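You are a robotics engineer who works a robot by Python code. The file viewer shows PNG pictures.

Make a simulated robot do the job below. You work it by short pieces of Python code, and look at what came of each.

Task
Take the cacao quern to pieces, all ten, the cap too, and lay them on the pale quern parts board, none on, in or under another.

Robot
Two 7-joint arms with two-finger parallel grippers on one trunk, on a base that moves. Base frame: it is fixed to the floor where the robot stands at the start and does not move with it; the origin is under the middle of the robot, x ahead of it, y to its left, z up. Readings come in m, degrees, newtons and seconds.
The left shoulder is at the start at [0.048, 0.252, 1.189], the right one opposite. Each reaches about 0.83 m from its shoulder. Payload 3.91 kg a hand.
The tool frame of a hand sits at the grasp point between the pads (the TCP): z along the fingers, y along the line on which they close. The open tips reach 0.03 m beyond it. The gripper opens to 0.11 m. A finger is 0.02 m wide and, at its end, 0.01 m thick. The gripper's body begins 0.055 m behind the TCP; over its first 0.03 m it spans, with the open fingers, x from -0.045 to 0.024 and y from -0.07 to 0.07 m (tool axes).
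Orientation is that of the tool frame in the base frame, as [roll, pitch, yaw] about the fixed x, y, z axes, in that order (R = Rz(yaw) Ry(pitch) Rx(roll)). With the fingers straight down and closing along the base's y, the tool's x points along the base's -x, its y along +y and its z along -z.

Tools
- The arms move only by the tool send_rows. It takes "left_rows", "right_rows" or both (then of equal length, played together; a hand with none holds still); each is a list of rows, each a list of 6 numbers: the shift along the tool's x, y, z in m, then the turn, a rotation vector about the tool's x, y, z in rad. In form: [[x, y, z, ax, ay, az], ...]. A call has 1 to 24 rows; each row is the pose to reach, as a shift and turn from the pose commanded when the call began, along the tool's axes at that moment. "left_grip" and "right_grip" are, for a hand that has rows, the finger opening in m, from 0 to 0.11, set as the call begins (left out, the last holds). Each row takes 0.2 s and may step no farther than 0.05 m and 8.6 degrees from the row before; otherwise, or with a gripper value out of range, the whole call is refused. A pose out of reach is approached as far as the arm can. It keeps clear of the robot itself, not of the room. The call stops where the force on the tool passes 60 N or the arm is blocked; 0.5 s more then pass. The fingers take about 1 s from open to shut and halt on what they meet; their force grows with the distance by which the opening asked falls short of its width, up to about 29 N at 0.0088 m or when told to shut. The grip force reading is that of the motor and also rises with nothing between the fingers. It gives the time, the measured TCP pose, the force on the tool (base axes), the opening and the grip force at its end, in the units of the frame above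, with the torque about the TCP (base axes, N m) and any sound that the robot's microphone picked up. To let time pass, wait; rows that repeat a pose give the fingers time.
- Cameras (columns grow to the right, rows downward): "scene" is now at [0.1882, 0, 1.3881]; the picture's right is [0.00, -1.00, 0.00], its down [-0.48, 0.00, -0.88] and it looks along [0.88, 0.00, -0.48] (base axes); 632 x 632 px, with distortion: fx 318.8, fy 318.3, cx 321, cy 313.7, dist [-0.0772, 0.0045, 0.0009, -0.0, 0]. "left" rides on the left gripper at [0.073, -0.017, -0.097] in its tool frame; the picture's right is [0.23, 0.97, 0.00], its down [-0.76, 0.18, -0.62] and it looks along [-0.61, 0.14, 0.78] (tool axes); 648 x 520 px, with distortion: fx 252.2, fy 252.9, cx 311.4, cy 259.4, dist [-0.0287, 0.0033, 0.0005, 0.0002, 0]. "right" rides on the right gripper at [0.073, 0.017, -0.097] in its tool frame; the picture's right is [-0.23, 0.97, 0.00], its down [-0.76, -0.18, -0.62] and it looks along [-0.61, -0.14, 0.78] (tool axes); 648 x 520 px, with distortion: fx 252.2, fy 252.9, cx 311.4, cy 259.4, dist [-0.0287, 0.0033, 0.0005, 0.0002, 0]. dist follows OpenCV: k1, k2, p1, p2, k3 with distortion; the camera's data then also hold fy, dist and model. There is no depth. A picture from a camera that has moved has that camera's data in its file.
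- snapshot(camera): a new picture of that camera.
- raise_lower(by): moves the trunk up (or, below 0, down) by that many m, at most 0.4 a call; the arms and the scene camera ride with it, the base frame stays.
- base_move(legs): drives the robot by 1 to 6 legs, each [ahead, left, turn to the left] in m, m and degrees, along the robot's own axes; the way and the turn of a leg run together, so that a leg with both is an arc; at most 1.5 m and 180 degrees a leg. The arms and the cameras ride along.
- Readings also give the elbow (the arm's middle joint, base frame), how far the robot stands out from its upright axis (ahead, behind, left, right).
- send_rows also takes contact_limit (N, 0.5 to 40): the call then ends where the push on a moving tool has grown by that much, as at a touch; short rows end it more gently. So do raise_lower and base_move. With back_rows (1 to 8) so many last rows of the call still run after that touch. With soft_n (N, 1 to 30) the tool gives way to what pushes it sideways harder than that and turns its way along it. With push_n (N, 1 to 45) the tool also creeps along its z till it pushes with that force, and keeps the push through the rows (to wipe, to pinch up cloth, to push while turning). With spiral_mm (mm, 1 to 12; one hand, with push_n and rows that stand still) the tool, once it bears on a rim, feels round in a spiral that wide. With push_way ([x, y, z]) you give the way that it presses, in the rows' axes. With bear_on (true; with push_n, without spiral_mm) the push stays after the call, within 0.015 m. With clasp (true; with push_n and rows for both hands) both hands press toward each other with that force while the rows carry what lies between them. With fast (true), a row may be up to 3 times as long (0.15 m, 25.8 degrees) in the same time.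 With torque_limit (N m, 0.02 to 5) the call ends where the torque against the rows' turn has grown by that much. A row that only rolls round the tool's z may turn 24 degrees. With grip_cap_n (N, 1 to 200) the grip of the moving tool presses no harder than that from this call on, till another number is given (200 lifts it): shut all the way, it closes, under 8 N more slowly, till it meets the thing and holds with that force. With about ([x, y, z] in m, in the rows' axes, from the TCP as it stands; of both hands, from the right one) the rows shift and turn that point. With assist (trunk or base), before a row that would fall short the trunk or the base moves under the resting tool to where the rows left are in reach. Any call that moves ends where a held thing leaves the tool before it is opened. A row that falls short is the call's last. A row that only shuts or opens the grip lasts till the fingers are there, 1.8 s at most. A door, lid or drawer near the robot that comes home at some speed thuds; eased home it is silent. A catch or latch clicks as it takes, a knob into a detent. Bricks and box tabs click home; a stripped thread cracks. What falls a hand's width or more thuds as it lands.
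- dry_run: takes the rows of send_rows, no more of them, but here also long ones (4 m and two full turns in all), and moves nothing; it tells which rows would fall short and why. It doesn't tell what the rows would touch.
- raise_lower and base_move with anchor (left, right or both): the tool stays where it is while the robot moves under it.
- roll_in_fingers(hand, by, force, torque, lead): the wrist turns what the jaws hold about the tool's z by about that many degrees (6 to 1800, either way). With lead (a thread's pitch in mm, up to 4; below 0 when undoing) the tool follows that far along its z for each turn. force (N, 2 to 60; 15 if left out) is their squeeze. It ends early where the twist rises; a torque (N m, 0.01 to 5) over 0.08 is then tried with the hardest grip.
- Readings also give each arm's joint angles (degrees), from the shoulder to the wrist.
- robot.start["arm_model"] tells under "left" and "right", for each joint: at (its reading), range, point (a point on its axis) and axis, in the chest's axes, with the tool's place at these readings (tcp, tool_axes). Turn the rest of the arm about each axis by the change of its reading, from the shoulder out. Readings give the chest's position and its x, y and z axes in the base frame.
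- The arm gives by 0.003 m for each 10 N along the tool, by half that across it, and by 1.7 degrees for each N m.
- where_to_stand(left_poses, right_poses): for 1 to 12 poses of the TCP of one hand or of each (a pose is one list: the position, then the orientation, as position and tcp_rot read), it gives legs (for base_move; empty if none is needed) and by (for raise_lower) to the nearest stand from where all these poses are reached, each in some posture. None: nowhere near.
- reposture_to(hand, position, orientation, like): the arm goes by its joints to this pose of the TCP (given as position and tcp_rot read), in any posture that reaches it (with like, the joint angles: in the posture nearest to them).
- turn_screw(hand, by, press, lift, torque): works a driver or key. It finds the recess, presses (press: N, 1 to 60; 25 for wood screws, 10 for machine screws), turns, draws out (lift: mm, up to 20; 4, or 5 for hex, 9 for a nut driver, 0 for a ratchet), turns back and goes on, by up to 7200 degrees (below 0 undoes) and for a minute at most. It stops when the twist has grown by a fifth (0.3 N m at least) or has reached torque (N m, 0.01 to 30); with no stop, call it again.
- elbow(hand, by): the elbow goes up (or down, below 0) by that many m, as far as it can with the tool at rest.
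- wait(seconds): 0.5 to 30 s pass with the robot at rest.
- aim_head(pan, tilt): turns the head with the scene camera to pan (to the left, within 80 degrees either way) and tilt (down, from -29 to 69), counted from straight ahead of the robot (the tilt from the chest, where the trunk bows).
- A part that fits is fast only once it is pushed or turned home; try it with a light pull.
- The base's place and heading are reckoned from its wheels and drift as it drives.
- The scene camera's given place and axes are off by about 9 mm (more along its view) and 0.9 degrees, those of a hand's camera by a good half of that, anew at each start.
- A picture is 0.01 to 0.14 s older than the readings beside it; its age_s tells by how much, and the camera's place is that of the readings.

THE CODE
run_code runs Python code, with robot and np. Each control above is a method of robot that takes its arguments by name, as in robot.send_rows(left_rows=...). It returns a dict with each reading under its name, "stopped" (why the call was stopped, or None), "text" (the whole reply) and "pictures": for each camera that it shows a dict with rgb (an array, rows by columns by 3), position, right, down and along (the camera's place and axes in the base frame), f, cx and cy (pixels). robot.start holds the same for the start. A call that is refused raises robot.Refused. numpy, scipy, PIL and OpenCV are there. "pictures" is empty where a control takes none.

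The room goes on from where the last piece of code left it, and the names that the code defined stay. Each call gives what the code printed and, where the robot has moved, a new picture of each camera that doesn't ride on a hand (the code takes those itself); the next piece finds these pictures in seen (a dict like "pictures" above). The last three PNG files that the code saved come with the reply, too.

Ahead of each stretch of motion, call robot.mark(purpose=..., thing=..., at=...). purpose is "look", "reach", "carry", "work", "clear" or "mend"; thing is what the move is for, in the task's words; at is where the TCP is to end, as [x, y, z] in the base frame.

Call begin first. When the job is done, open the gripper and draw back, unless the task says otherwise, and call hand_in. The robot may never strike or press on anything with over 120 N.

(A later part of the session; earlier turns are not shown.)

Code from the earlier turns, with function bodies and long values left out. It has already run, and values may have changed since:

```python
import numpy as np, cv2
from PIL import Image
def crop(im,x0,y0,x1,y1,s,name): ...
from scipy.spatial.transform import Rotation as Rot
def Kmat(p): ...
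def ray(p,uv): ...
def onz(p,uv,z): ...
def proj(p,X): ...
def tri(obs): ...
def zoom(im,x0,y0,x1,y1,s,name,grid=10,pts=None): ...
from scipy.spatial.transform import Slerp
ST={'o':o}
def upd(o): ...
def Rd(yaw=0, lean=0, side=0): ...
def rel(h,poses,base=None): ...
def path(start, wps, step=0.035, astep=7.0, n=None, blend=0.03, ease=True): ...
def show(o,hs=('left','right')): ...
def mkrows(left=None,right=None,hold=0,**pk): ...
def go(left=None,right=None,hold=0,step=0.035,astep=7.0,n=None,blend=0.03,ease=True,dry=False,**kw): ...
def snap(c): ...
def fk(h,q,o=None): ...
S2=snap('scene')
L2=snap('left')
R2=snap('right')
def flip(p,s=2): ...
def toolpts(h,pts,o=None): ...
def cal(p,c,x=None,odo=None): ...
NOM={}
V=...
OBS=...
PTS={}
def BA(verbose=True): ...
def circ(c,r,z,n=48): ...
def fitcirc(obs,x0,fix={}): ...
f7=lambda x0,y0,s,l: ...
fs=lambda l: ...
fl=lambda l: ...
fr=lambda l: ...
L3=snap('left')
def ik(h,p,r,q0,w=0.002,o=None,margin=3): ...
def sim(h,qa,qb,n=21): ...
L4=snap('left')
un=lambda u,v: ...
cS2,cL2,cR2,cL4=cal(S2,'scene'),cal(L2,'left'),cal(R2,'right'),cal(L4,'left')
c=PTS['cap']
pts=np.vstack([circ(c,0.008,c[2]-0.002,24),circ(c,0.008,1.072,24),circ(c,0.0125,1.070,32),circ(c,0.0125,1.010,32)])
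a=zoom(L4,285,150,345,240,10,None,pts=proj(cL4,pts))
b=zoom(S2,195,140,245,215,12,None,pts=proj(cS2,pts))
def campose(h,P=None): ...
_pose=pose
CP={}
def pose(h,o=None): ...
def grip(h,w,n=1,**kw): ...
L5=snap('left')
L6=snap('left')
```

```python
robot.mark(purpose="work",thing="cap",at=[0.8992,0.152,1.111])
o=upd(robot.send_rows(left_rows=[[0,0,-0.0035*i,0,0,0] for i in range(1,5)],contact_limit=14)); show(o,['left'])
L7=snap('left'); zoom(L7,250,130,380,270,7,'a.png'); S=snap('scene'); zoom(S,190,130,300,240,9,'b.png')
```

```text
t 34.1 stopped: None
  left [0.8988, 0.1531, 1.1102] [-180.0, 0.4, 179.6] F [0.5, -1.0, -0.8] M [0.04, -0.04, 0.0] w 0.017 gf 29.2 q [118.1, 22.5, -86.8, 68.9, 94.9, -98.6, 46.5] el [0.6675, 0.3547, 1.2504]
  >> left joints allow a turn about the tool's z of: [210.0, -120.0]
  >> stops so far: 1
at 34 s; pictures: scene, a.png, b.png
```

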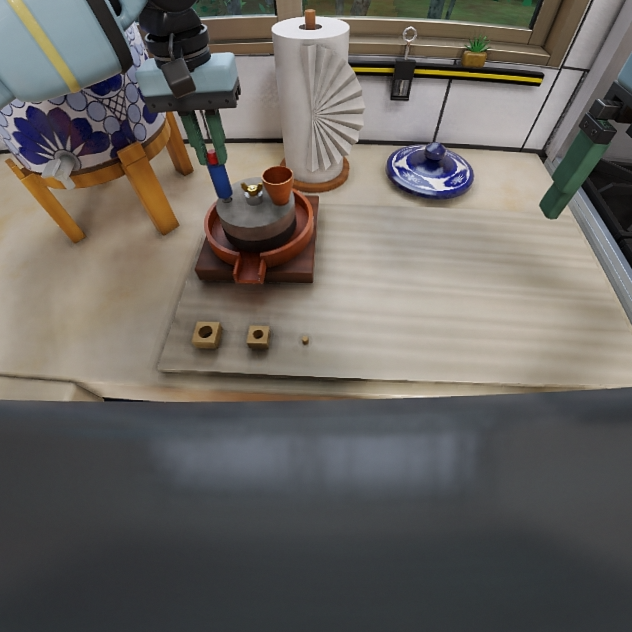

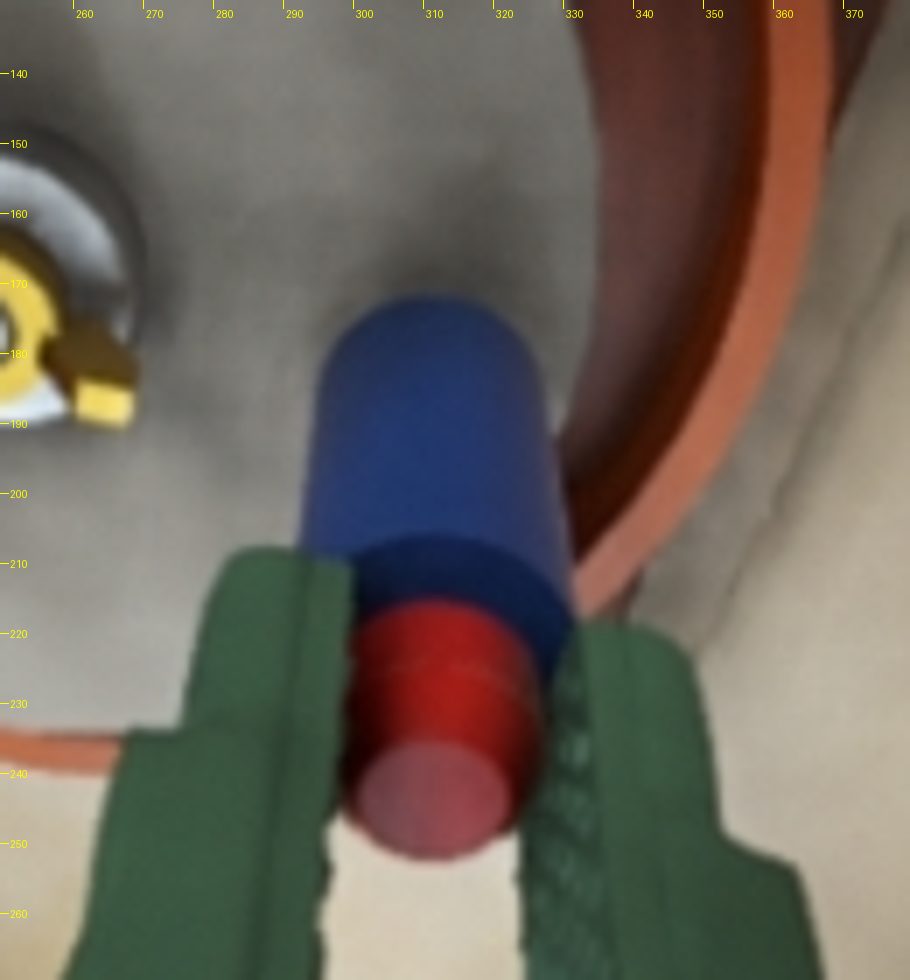

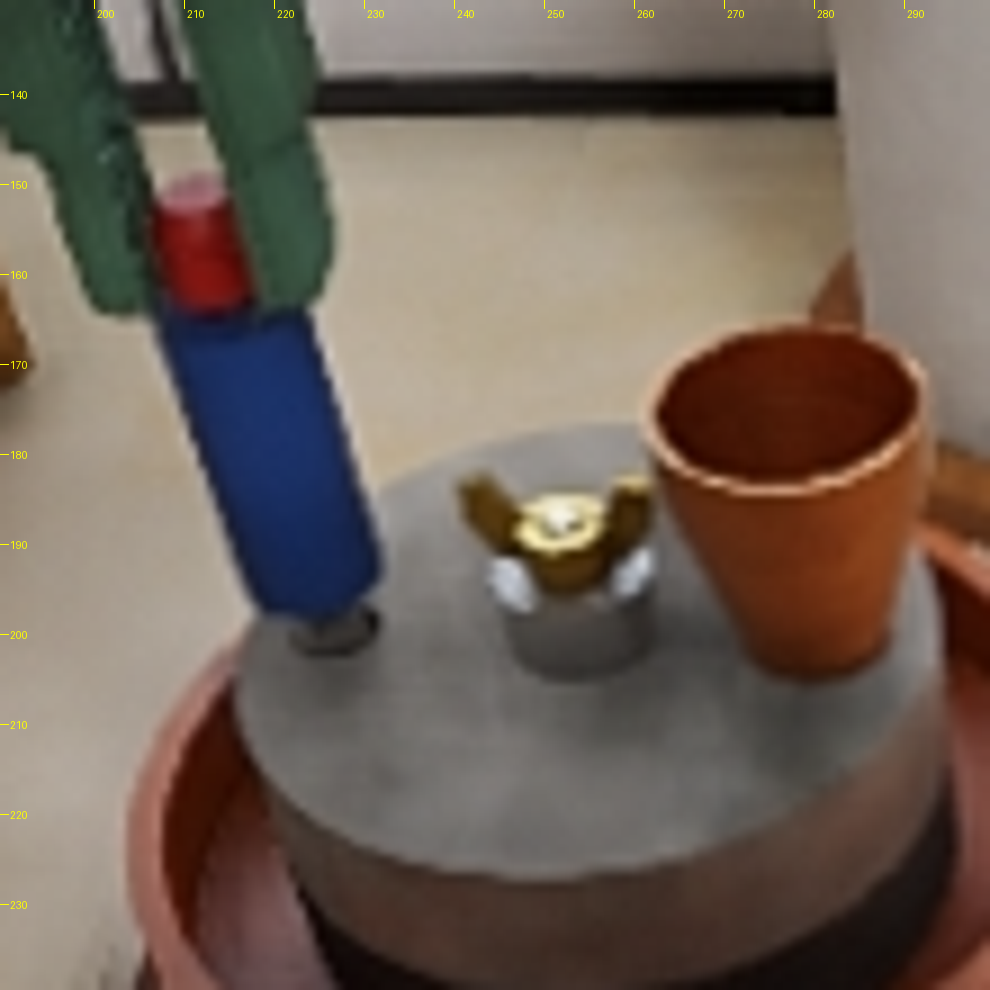

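```python
robot.mark(purpose="carry",thing="handle with its cap",at=[0.687,0.093,1.025])
go(left=[([0.8988,0.1525,1.15],Rd(0)),([0.76,0.11,1.13],Rd(-55))],step=0.025,blend=0.012)
L8=snap('left'); flip(L8).save('a.png'); S=snap('scene'); zoom(S,150,100,330,370,4,'b.png'); R8=snap('right'); flip(R8).save('c.png')
```

```text
t 36.8 stopped: None
  left [0.7617, 0.1106, 1.1285] [179.7, 0.1, 125.4] F [0.4, 0.3, -0.4] M [0.01, -0.04, 0.0] w 0.017 gf 28.7 q [117.9, 29.3, -81.0, 102.5, 100.4, -101.2, 20.0] el [0.6504, 0.3897, 1.2532]
  >> left joints allow a turn about the tool's z of: [190.0, -150.0]
  >> stops so far: 1
at 37 s; pictures: scene, a.png, b.png, c.png
```

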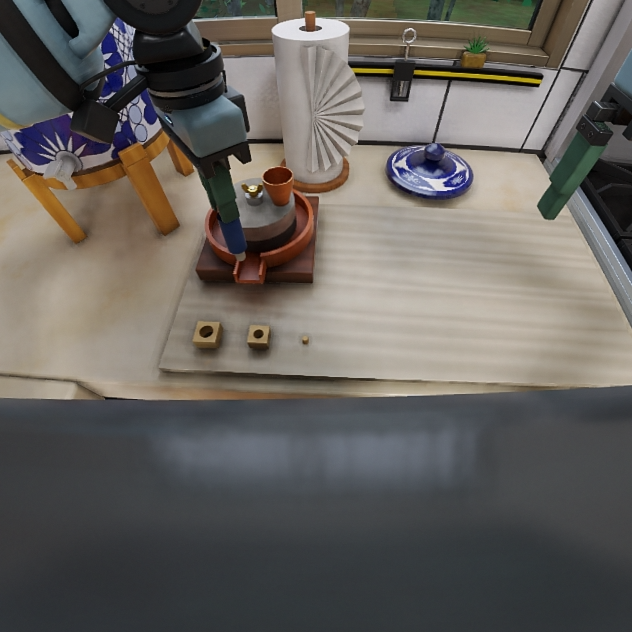

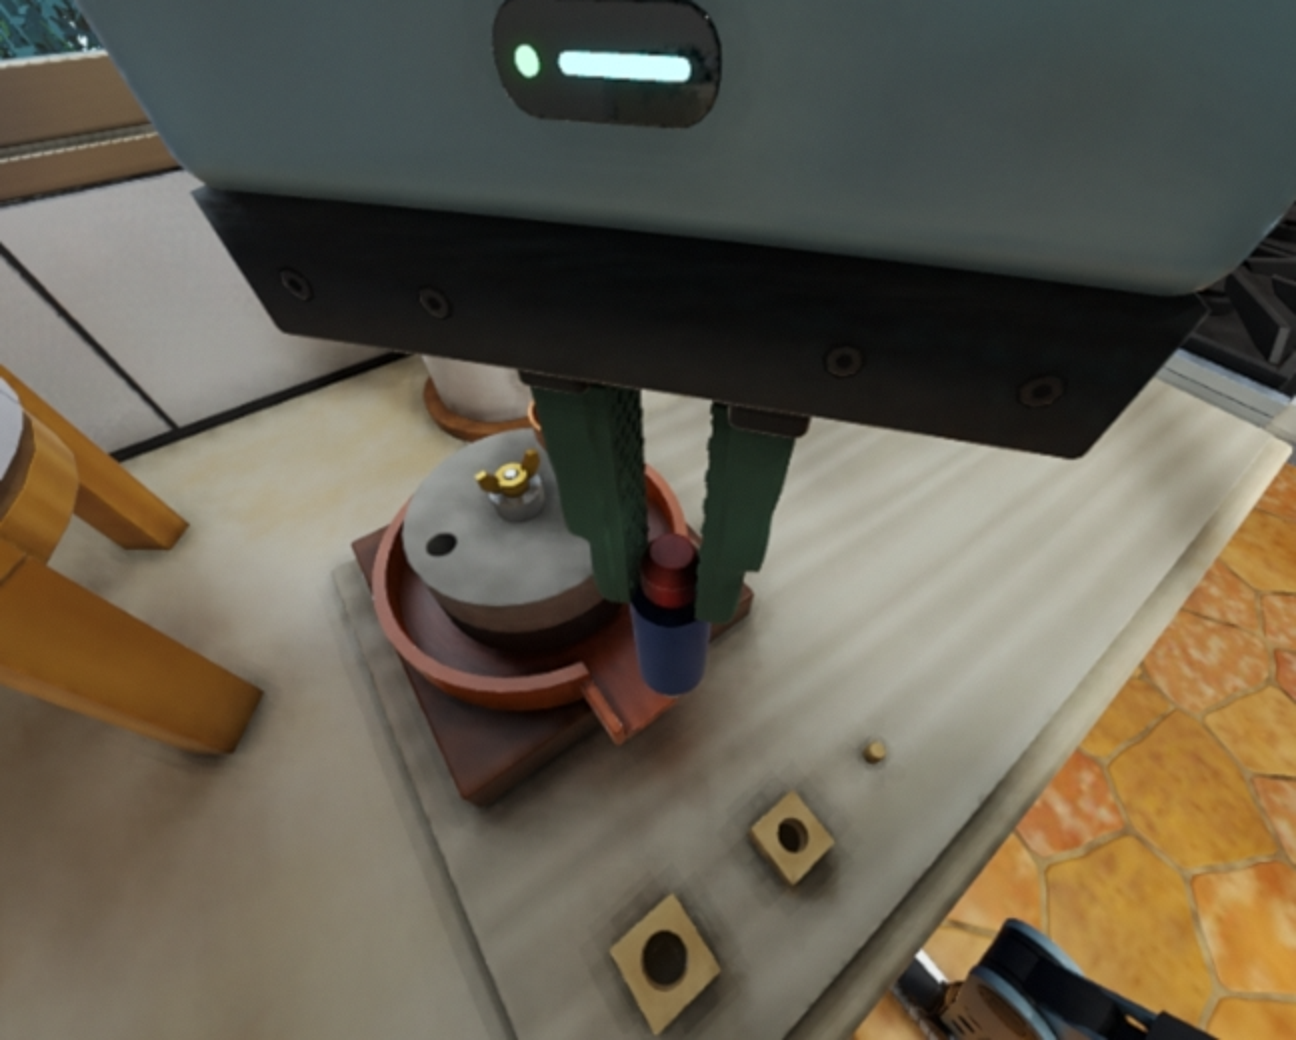

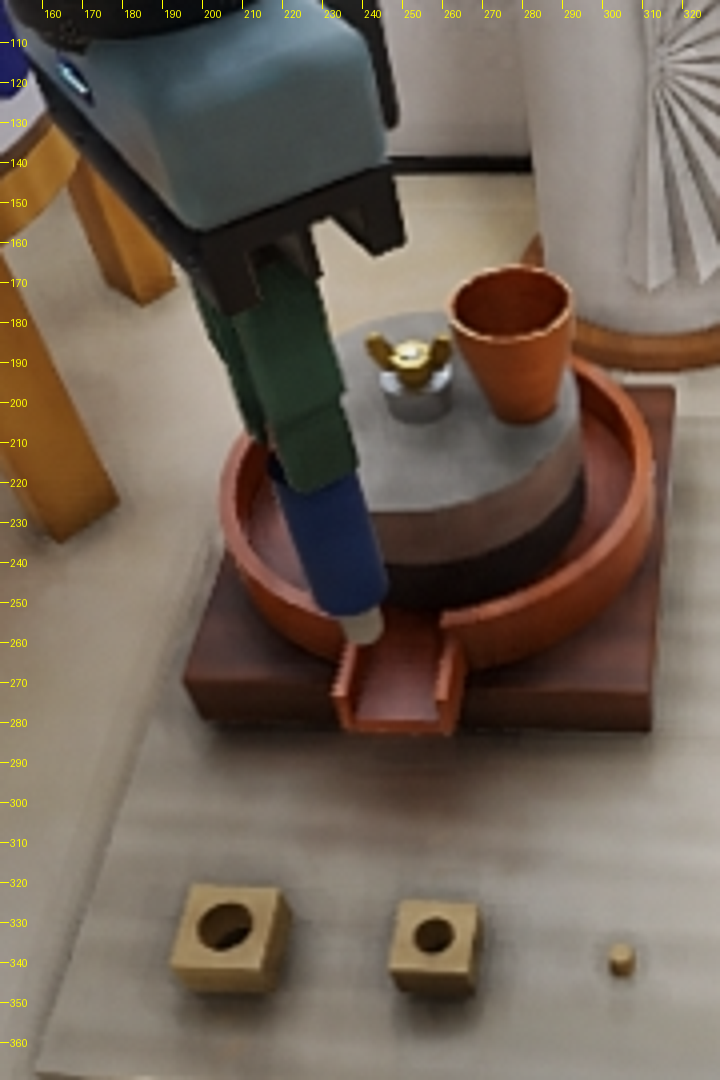

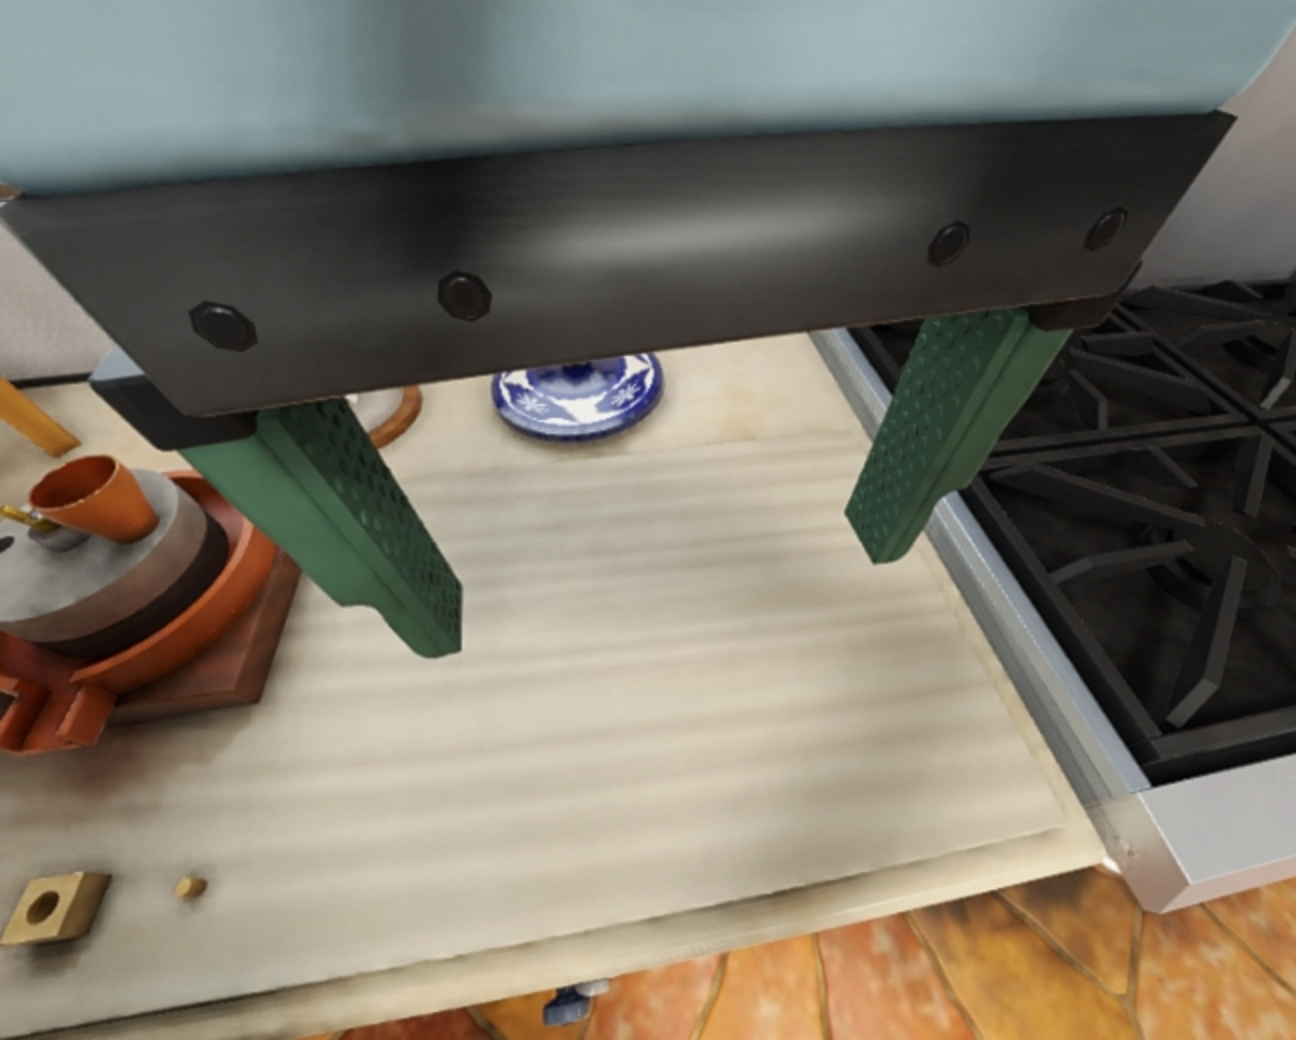

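```python
S8=S
V['L8']=(L8,'left',1);V['S8']=(S8,'scene',1)
OBS['small']['L8']=un(793,835);OBS['big']['L8']=un(664,958);OBS['peg']['L8']=un(876,748);OBS['stud']['L8']=un(510,473);OBS['BLtop']['L8']=un(351,543)
s4=lambda u,v:(150+u/4-0.5,100+v/4-0.5)
OBS['small']['S8']=s4(433,936);OBS['big']['S8']=s4(224,927);OBS['peg']['S8']=s4(622,955);OBS['stud']['S8']=s4(411,352)
BA()
p,r=pose('left');print(p,r.as_euler('xyz',degrees=True))
def tcirc(h,cxy,rad,z,n=24,pr=None):
    p,r=pr or pose(h); return p+r.apply(circ(cxy,rad,z,n))
pts=np.vstack([tcirc('left',(0,0),0.0125,0.030),tcirc('left',(0,0),0.0125,0.088),tcirc('left',(0,0),0.006,0.108),tcirc('left',(0,0),0.006,0.0115)])
a=zoom(L8,285,160,345,260,9,None,pts=proj(cal(L8,'left'),pts));b=zoom(S8,205,200,255,275,12,None,pts=proj(cal(S8,'scene'),pts))
Image.fromarray(np.hstack([a,b])).save('a.png')
H=PTS['small']
for yaw in (90,70):
    Rr=Rd(yaw,57);pr=np.array([H[0],H[1],0.97])-Rr.apply([0,0,0.012])
    qq,e,ea,pts=ik('right',pr,Rr,ST['o']['right_joint angles']);print(qq.round(0),e,ea,pts[3],pts[5])
```

```text
rms 0.47928077373985806 max 2.224812663993614
{'scene': array([ 0.0036,  0.0062, -0.0004, -0.0005,  0.0026,  0.02  ]), 'left': array([-0.0012,  0.0008, -0.0037,  0.0047,  0.0042, -0.0103]), 'right': array([ 0.0007, -0.0014,  0.0046,  0.0077, -0.002 ,  0.0014])} [-0.0004  0.0014  0.0005] [0.0096 0.0558 0.0253]
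big [0.6915 0.1727 0.9367]
small [0.6861 0.0928 0.936 ]
peg [0.682  0.0229 0.9275]
bcorner [0.6411 0.2444 0.9154]
FRtop [0.7933 0.0119 0.9458]
FRbot [0.7933 0.0121 0.9194]
FLtop [0.8045 0.2081 0.9473]
FLbot [0.806  0.2091 0.9191]
stud [0.8959 0.1043 1.0378]
cap [0.8992 0.1509 1.0863]
hop [0.8935 0.0615 1.0601]
s1 [0.6731 0.1086 0.9348]
s2 [0.6709 0.0787 0.935 ]
s3 [0.7003 0.0773 0.9355]
s4 [0.7023 0.1068 0.9358]
BLtop [1.001  0.1962 0.9472]
[0.7604 0.1093 1.129 ] [179.8401  -0.0449 125.5302]
[ 109.   25. -113.  115. -110.   13. -169.] 2.31172384512538e-05 0.015914578795609167 [ 0.6691 -0.3633  1.193 ] [ 0.6861 -0.0767  1.0799]
[  84.   27.  -89.  124. -147.   44. -141.] 9.038849771412358e-06 0.0056318836326072035 [ 0.6359 -0.3749  1.0724] [ 0.6282 -0.0665  1.08  ]
at 37 s; pictures: a.png
```

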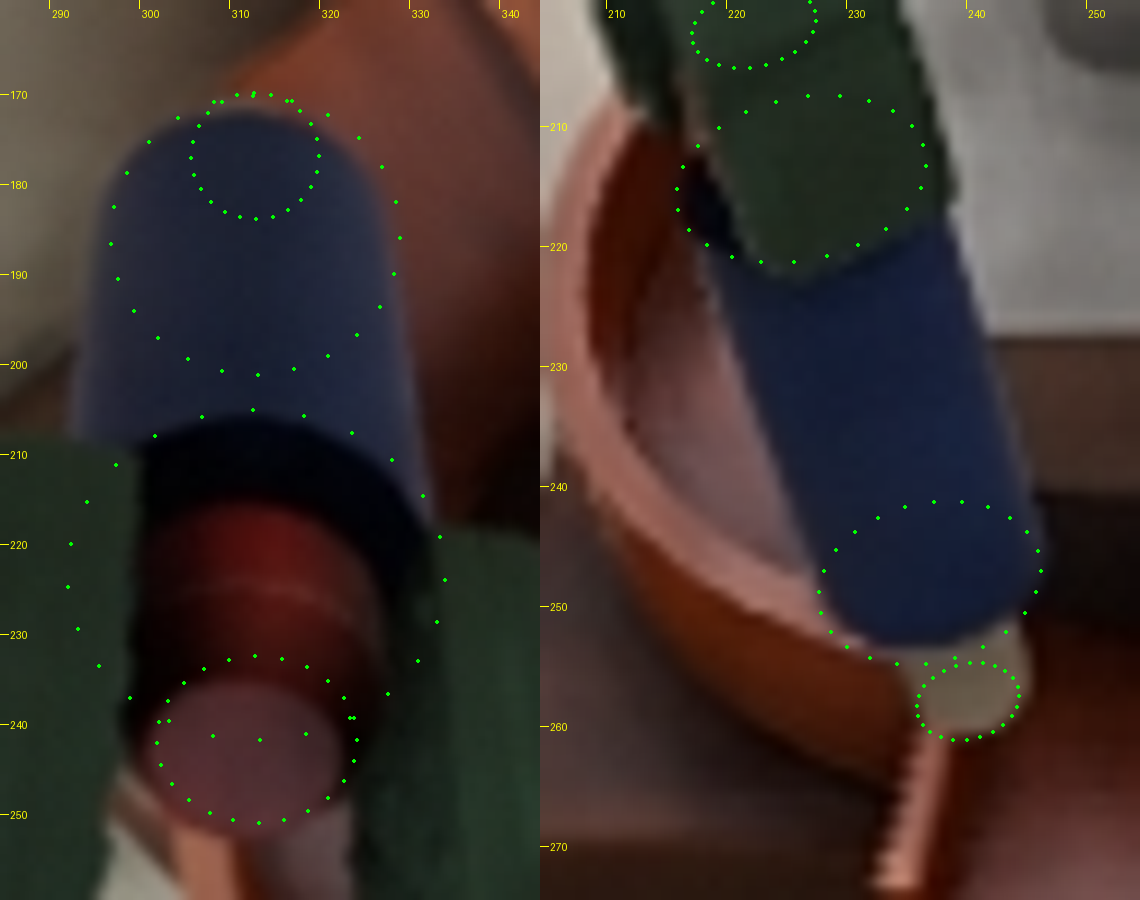

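```python
H=PTS['small'].copy(); RL=Rd(-100)
off=np.array([-0.0005,-0.0007,0.108])
tgt=H+[0,0,0.008]-RL.apply(off);print(tgt)
go(left=[(tgt+[0.01,0.003,0.035],RL),(tgt,RL)],step=0.025,astep=6)
L9=snap('left'); S9=snap('scene'); R9=snap('right')
p,r=pose('left');print(p,r.as_euler('xyz',degrees=True),'tip',p+r.apply(off))
pts=np.vstack([tcirc('left',off,0.0068,0.108),circ(H,0.0074,H[2],24)]+[PTS[k][None] for k in('s1','s2','s3','s4')])
a=zoom(L9,275,140,355,230,8,None,pts=proj(cal(L9,'left'),pts));b=zoom(S9,230,295,290,355,12,None,pts=proj(cal(S9,'scene'),pts));c=zoom(R9,588,30,648,120,8,None,pts=proj(cal(R9,'right'),pts))
Image.fromarray(np.hstack([a,b,c])).save('a.png')
```

```text
[0.6869 0.0931 1.052 ]
t 39.4 stopped: None
  left [0.6855, 0.0936, 1.051] [179.8, -0.1, 79.8] F [0.0, 0.2, -1.5] M [-0.01, 0.03, -0.02] w 0.017 gf 28.9 q [109.5, 30.7, -83.4, 120.3, 93.7, -95.8, -10.6] el [0.6517, 0.3987, 1.21]
  >> left joints allow a turn about the tool's z of: [160.0, -180.0]
  >> stops so far: 1
[0.6835 0.0938 1.0523] [179.9541  -0.2343  79.8565] tip [0.6829 0.0938 0.9443]
at 39 s; pictures: scene, a.png
```

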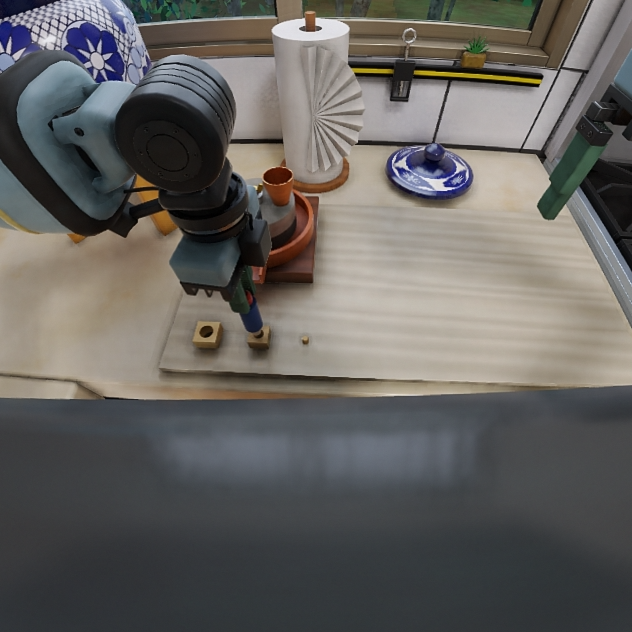

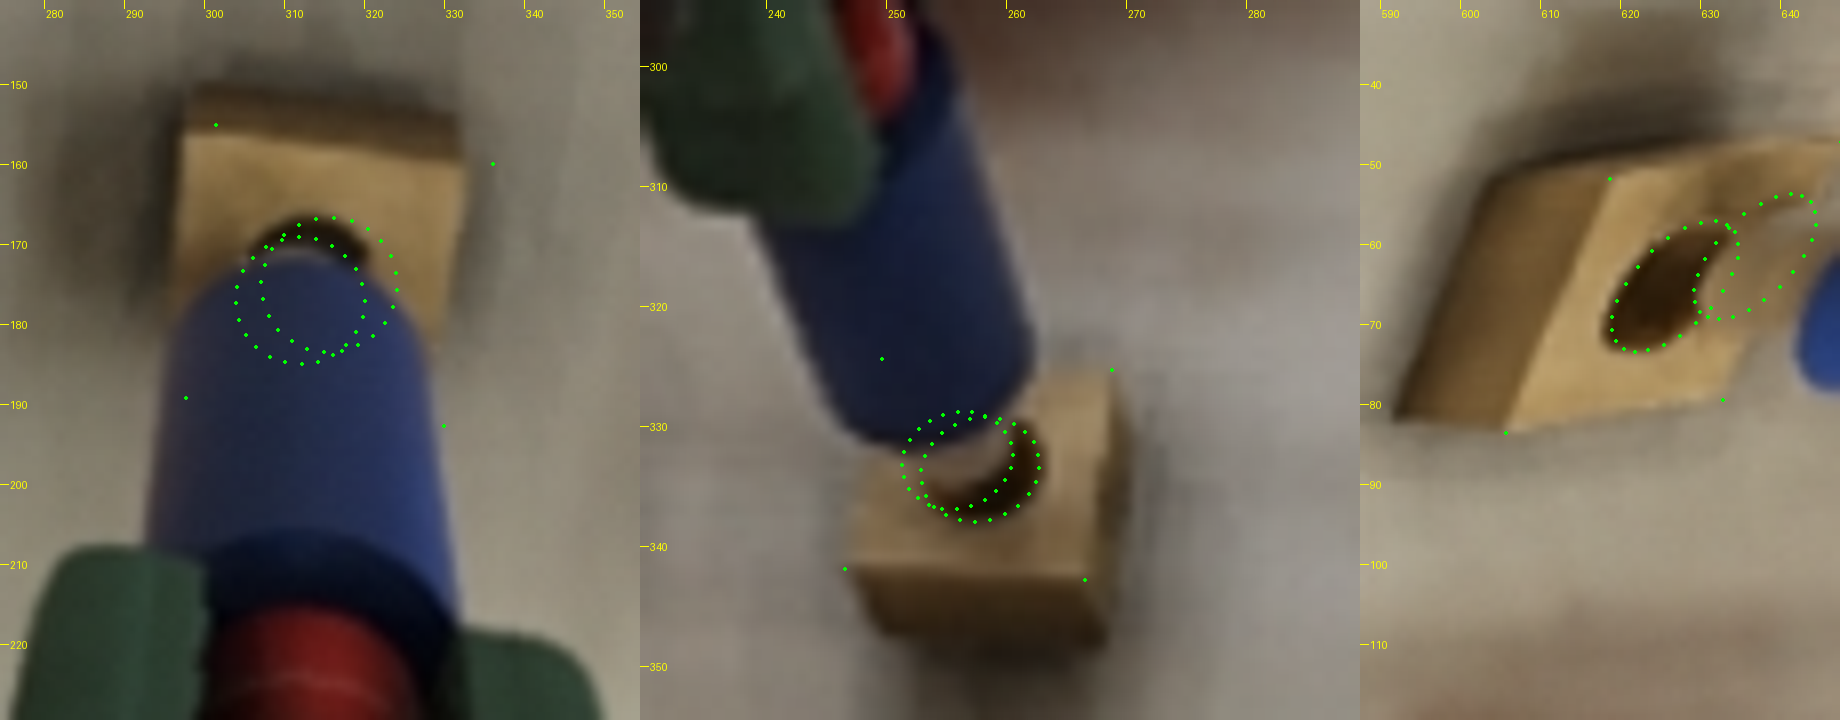

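```python
cL=cal(L9,'left');pc,rc=campose('left',L9)
a_=onz(cL,(297.3,156.3),0.9355);b_=onz(cL,(332.7,159.8),0.9355)
print(a_-PTS['s1'],b_-PTS['s4'])
hole=H+((a_-PTS['s1'])+(b_-PTS['s4']))/2
d=hole-(pc+rc.apply(off));print('hole-tip',d)
```

```text
[-0.0034 -0.001   0.0007] [-0.0028 -0.0002 -0.0003]
hole-tip [ 0.0011 -0.0018 -0.0086]
at 39 s; pictures: none, as the robot has not moved
```

```python
def shift(h,ds,**kw):
    p,r=pose(h)
    rows=[list(map(float,np.r_[r.inv().apply(np.array(d,float)),0,0,0])) for d in ds]
    o=upd(robot.send_rows(**{h+'_rows':rows},**kw));show(o,[h]);return o
shift('left',[[0.001,-0.0014,-z] for z in (0.003,0.007,0.011,0.016,0.021,0.026,0.030,0.033)],contact_limit=5)
L10=snap('left'); S10=snap('scene')
a=zoom(L10,275,140,355,230,8,None);b=zoom(S10,230,295,290,355,12,None)
Image.fromarray(np.hstack([a,b])).save('a.png')
```

```text
t 41.6 stopped: stopped in row 8 (left hand): the force on the tool changed by as much as was asked; the commanded pose now lies on the row's line, as far along as the tool got
  left [0.6866, 0.093, 1.0241] [179.8, -0.1, 79.8] F [-0.3, 0.1, 0.6] M [0.03, -0.02, 0.02] w 0.017 gf 28.8 q [106.6, 30.7, -85.5, 120.4, 89.7, -94.0, -10.7] el [0.6549, 0.401, 1.1948]
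  >> left joints allow a turn about the tool's z of: [160.0, -180.0]
  >> stops so far: 1
  >> stopped in row 8 (left hand): the force on the tool changed by as much as was asked; the commanded pose now lies on the row's line, as far along as the tool got
at 42 s; pictures: scene, a.png
```

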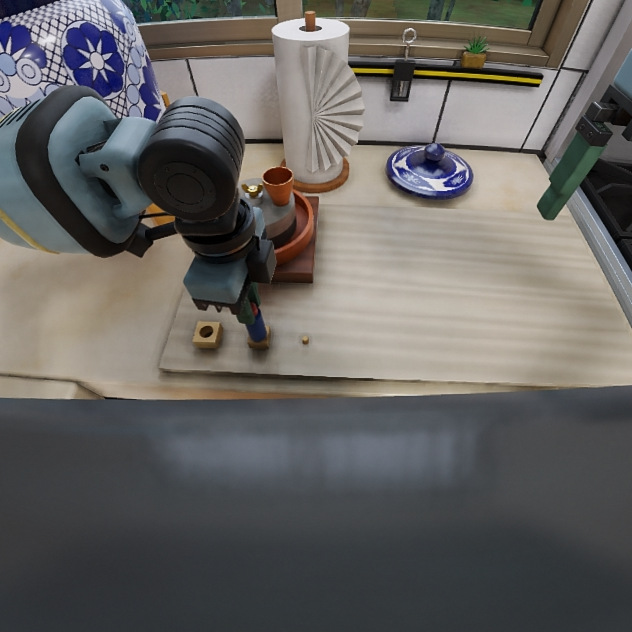

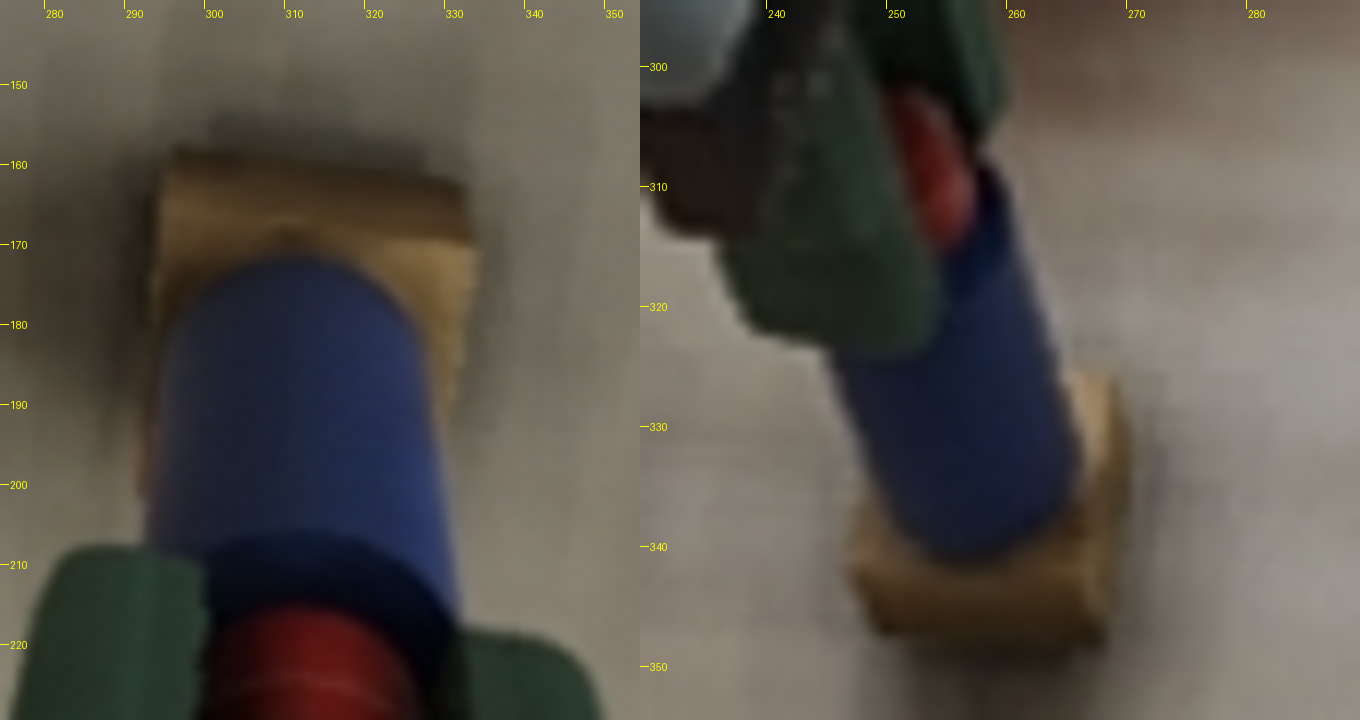

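```python
from scipy.spatial import cKDTree
def box(x0,x1,y0,y1,z0,z1,s=0.005):
    g=np.stack(np.meshgrid(*[np.linspace(a,b,max(2,int((b-a)/s)+1)) for a,b in((x0,x1),(y0,y1),(z0,z1))],indexing='ij'),-1).reshape(-1,3);return g
def hand_pts(h,w):
    N=NOM[h];B=np.stack([N['right'],N['down'],N['along']],1)
    cam=box(-0.023,0.023,-0.023,0.023,-0.026,0)@B.T+N['position']
    f=[box(-0.01,0.01,w/2,w/2+0.01,0.005,0.0255,0.003),box(-0.013,0.013,w/2,w/2+0.018,-0.055,0.005,0.004)]
    f+=[a*[1,-1,1] for a in f]
    return np.vstack(f+[box(-0.045,0.024,-0.07,0.07,-0.085,-0.055),box(-0.045,0.035,-0.065,0.065,-0.125,-0.085),box(-0.045,0.045,-0.045,0.045,-0.235,-0.125),cam])
def hp(h,pr,w): return pr[0]+pr[1].apply(hand_pts(h,w))
def clear2(pl,wl,pr,wr): return cKDTree(hp('left',pl,wl)).query(hp('right',pr,wr))[0].min()
C=np.array([0.6862,0.0928,0.968])
for yaw,lean in((75,57),(75,60),(65,60),(75,63)):
    RR=Rd(yaw,lean);pg=C-RR.apply([0,0,0.011])
    print(yaw,lean,'clear',clear2(pose('left'),0.017,(pg,RR),0.045),'low',hp('right',(pg,RR),0.045)[:,2].min())
RR=Rd(72,60);pg=C-RR.apply([0,0,0.011]);pre=pg-RR.apply([0,0,0.05])
wp=[(pre-RR.apply([0,0,0.04])+[0,0,0.01],RR),(pre,RR)]
ps=path(pose('right'),wp);print(len(ps),min(clear2(pose('left'),0.017,a,0.07) for a in ps),min(hp('right',a,0.11)[:,2].min() for a in ps))
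go(right=wp+[(pg,RR)],dry=True)
```

```text
75 57 clear 0.007396878535071401 low 0.9363090761798947
75 60 clear 0.008536180680356803 low 0.9281501004934021
65 60 clear 0.00904442677145587 low 0.928150100493402
75 63 clear 0.009803832916924424 low 0.9201003506115244
16 0.022012731027046192 0.953150100493402
every row is in reach
at 42 s; pictures: scene
```

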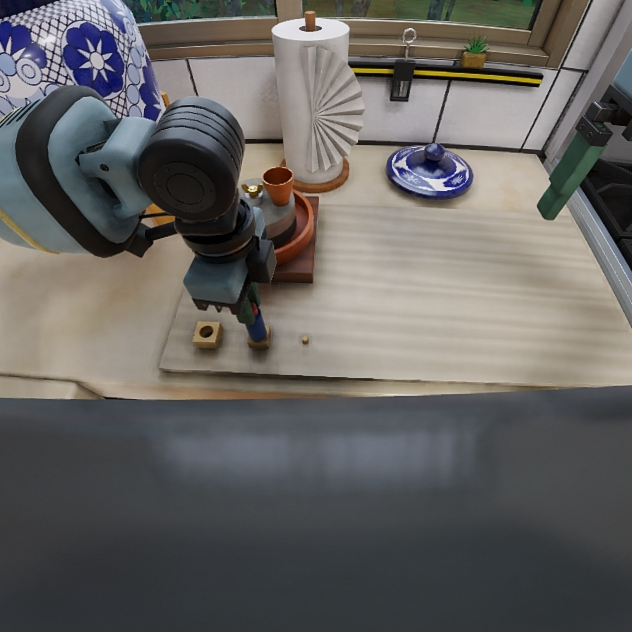

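```python
C=np.array([0.6862,0.0928,0.965]);RR=Rd(72,57);pg=C-RR.apply([0,0,0.012]);pre=pg-RR.apply([0,0,0.045])
print(clear2(pose('left'),0.017,(pg,RR),0.045),hp('right',(pg,RR),0.045)[:,2].min())
robot.mark(purpose="reach",thing="handle's blue sleeve",at=list(map(float,pg)))
go(right=[(pre-RR.apply([0,0,0.04])+[0,0,0.01],RR),(pre,RR)],right_grip=0.05)
R11=snap('right');S11=snap('scene');flip(R11).save('a.png')
pts=np.vstack([circ(C,0.0125,0.938),circ(C,0.0125,0.994)])
zoom(R11,270,130,400,290,6,'b.png',pts=proj(cal(R11,'right'),pts))
```

```text
0.009613548651823154 0.9338537152149098
t 45.2 stopped: None
  right [0.6718, 0.0492, 0.9982] [-179.9, 57.2, -108.0] F [-0.2, 0.4, 0.0] M [0.07, 0.03, 0.01] w 0.05 gf 0.1 q [87.4, 34.2, -89.1, 130.9, -141.7, 42.8, -142.7] el [0.6298, -0.4136, 1.0925]
  >> right joints allow a turn about the tool's z of: [270.0, -70.0]
  >> stops so far: 1
at 45 s; pictures: scene, a.png, b.png
```

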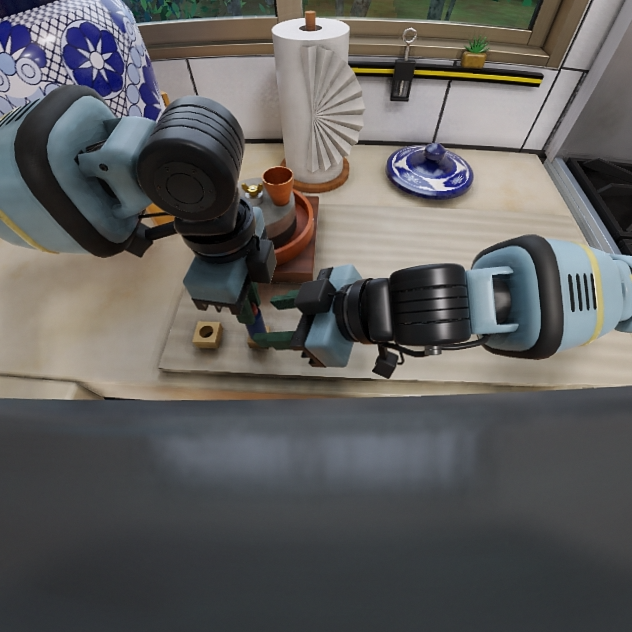

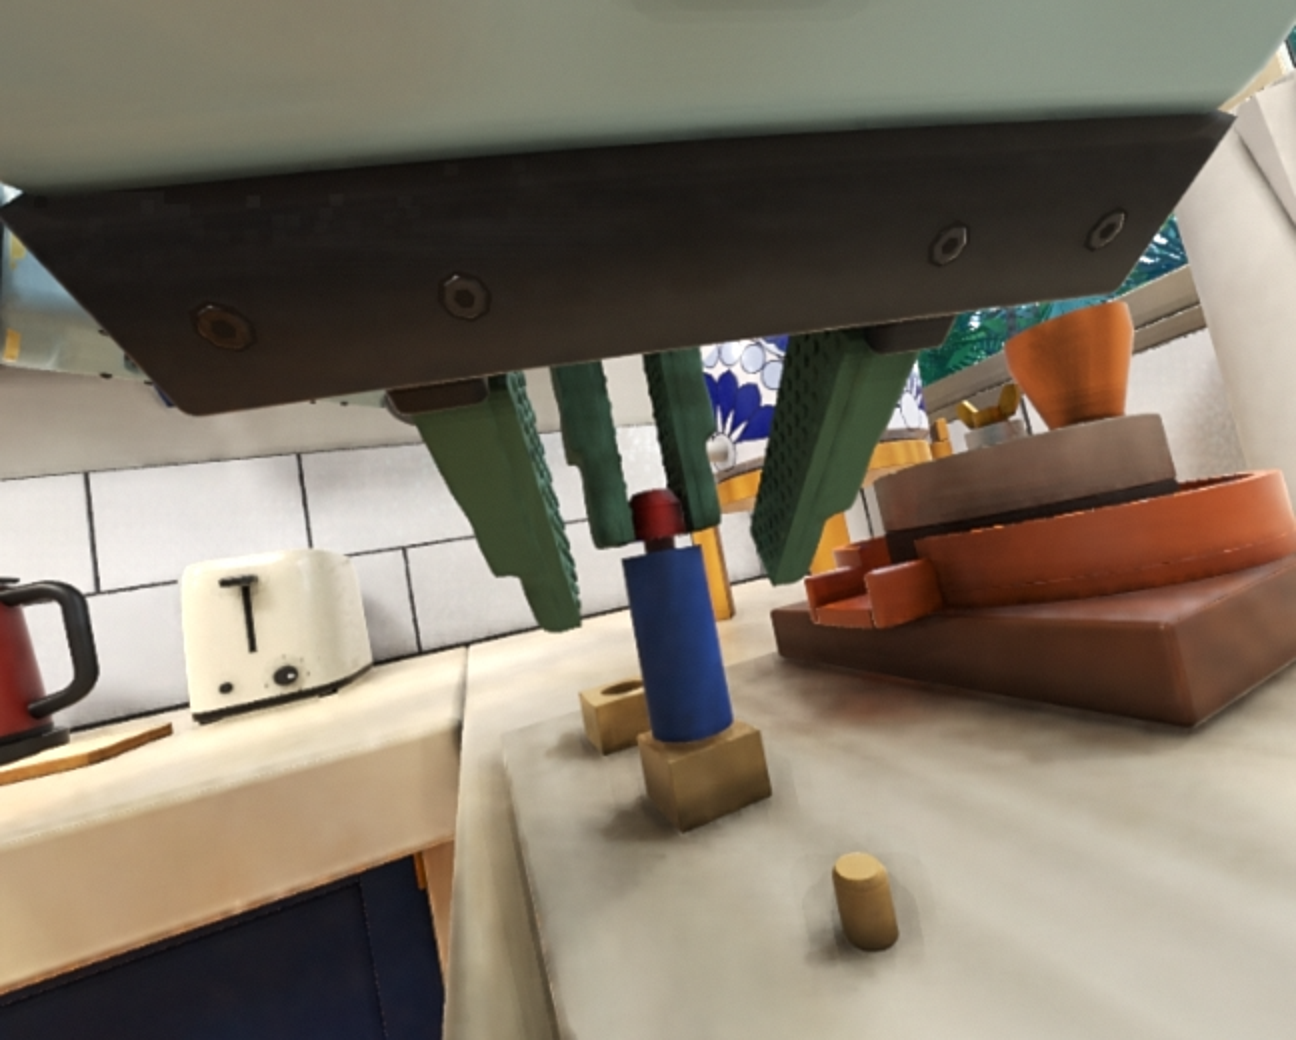

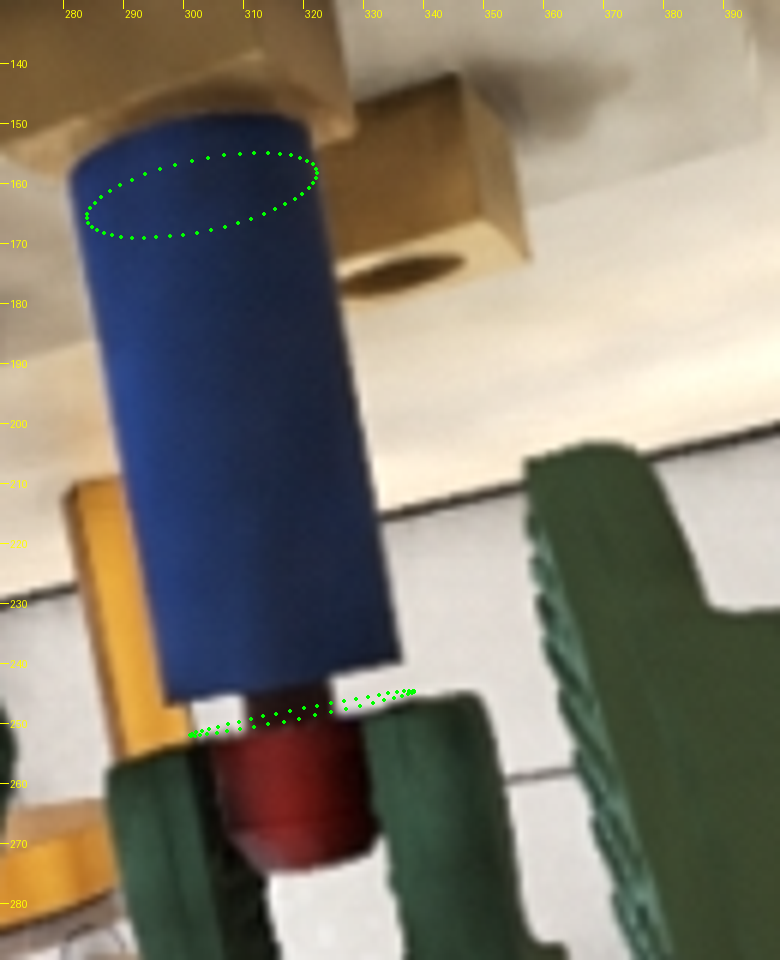

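```python
pc,rc=campose('right',R11)
d=rc.inv().apply(C+[0,0,-0.002]-pc)-[0,0.0016,0.012];print(d)
rows=[list(map(float,np.r_[d*t,0,0,0])) for t in (0.3,0.65,0.9,1.0)]
o=upd(robot.send_rows(right_rows=rows));show(o)
R12=snap('right');zoom(R12,240,130,400,310,5,'a.png')
if o['stopped'] is None and np.linalg.norm(o['right_force'])<3:
    o=grip('right',0.0);show(o,['left'])
R12=snap('right');zoom(R12,240,130,400,310,5,'b.png')
```

```text
[ 0.0024 -0.0018  0.0467]
t 46.3 stopped: None
  left [0.6867, 0.093, 1.0241] [179.8, -0.1, 79.8] F [0.3, -0.5, 0.4] M [0.03, 0.01, 0.01] w 0.017 gf 28.6 q [106.7, 30.7, -85.4, 120.5, 89.8, -94.0, -10.7] el [0.655, 0.3984, 1.1919]
  right [0.6862, 0.0832, 0.9691] [-179.9, 57.2, -108.1] F [-0.1, -0.7, 0.6] M [0.03, -0.02, 0.02] w 0.05 gf 0.1 q [84.6, 27.4, -90.1, 122.7, -144.7, 41.4, -143.3] el [0.6372, -0.3762, 1.0743]
  >> right joints allow a turn about the tool's z of: [230.0, -60.0]
  >> stops so far: 1
t 47.5 stopped: None
  right [0.6857, 0.085, 0.9687] [180.0, 57.2, -108.2] F [-1.8, 0.5, 0.9] M [0.0, -0.01, 0.0] w 0.0249 gf 28.6 q [84.5, 27.4, -90.1, 122.8, -144.8, 41.4, -143.3] el [0.6356, -0.3756, 1.0739]
  >> right joints allow a turn about the tool's z of: [230.0, -60.0]
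  >> stops so far: 1
t 47.5 stopped: None
  left [0.6872, 0.0925, 1.023] [179.7, 0.0, 79.8] F [2.4, 0.1, 0.1] M [-0.06, -0.14, -0.05] w 0.017 gf 28.9 q [106.7, 30.8, -85.4, 120.6, 89.6, -93.9, -10.7] el [0.6541, 0.3958, 1.192]
  >> right joints allow a turn about the tool's z of: [230.0, -60.0]
  >> stops so far: 1
at 48 s; pictures: scene, a.png, b.png
```

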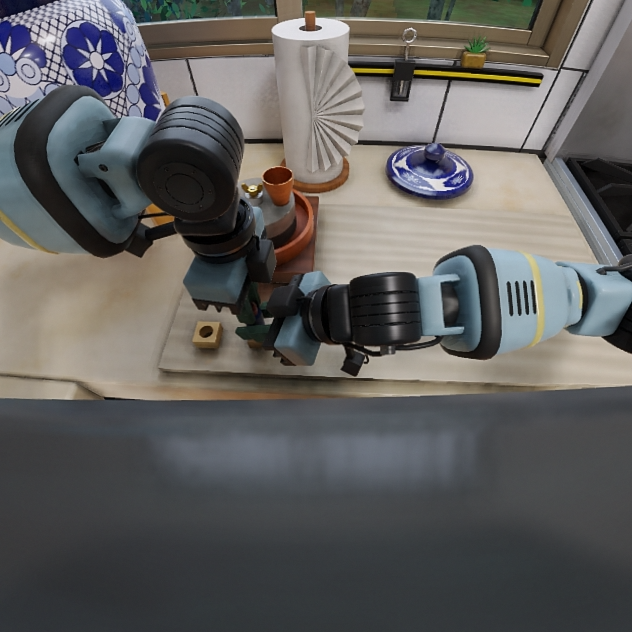

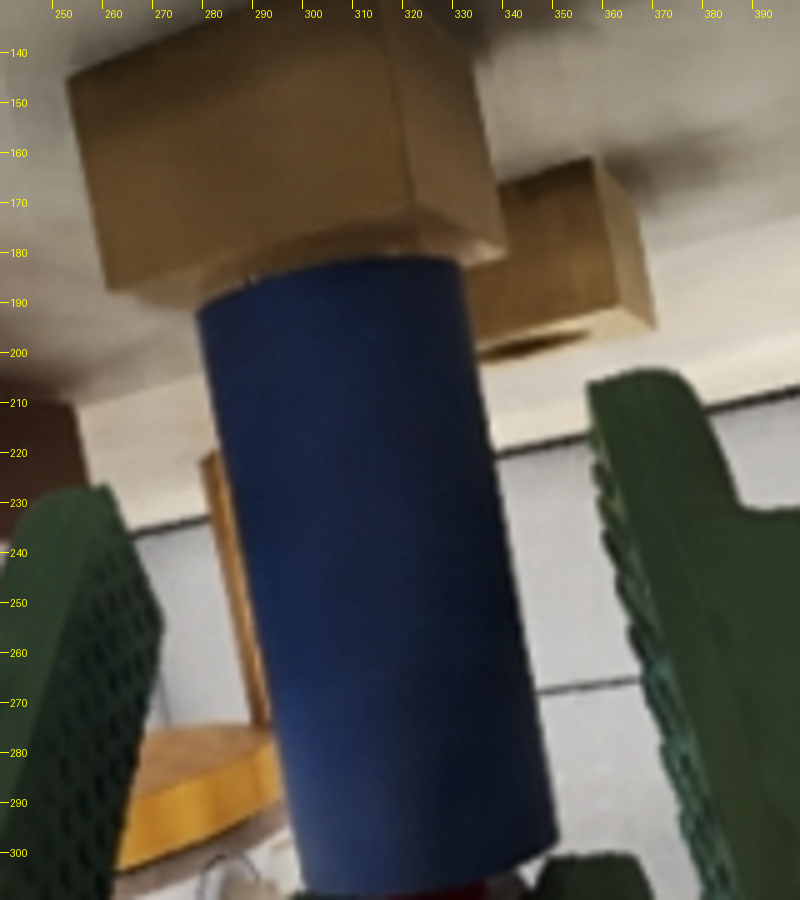

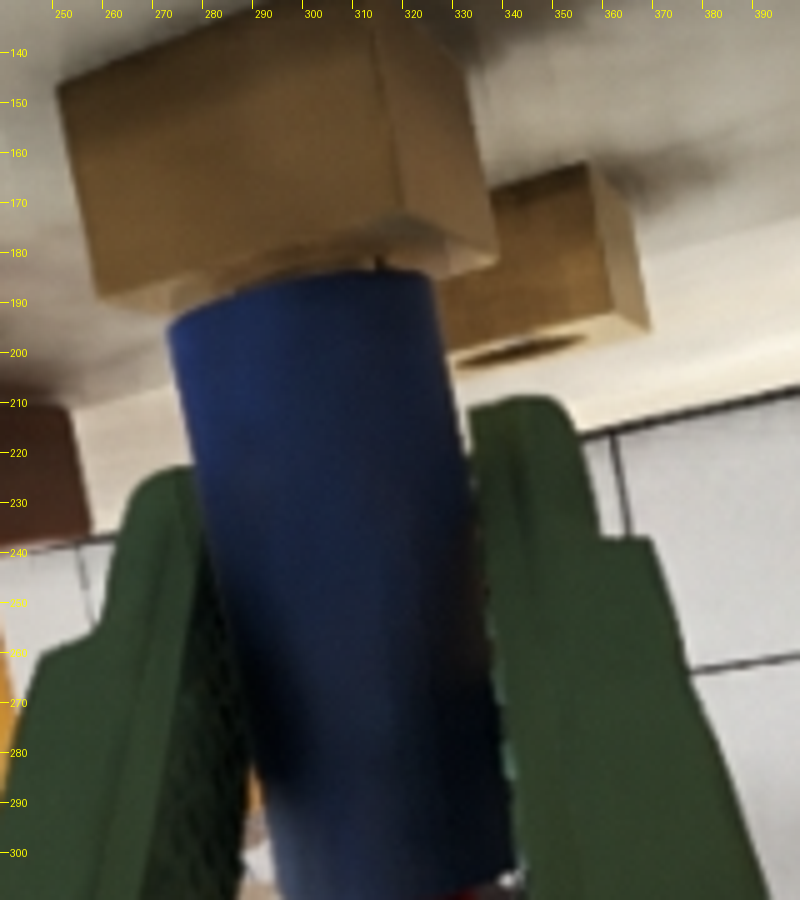

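```python
robot.mark(purpose="work",thing="cap",at=[0.687,0.093,1.05])
o=shift('left',[[0,0,0.0035*i] for i in range(1,9)],contact_limit=22);show(o,['right'])
R13=snap('right');zoom(R13,220,150,420,350,5,'a.png');L13=snap('left');zoom(L13,250,140,380,270,7,'b.png')
```

```text
t 49.5 stopped: None
  left [0.6877, 0.093, 1.0518] [-180.0, -0.1, 80.0] F [0.0, 0.1, -0.4] M [-0.04, 0.0, -0.03] w 0.017 gf 28.6 q [109.2, 30.5, -82.8, 119.9, 93.5, -96.3, -10.8] el [0.6532, 0.3961, 1.2061]
  >> left joints allow a turn about the tool's z of: [160.0, -180.0]
  >> heard: pop
  >> stops so far: 1
t 49.5 stopped: None
  right [0.686, 0.0848, 0.9687] [179.9, 57.0, -108.2] F [-1.6, -0.6, 0.4] M [-0.03, 0.06, -0.03] w 0.0249 gf 28.9 q [84.6, 27.4, -90.1, 122.8, -144.6, 41.4, -143.3] el [0.638, -0.3757, 1.073]
  >> left joints allow a turn about the tool's z of: [160.0, -180.0]
  >> heard: pop
  >> stops so far: 1
at 50 s; pictures: scene, a.png, b.png
```

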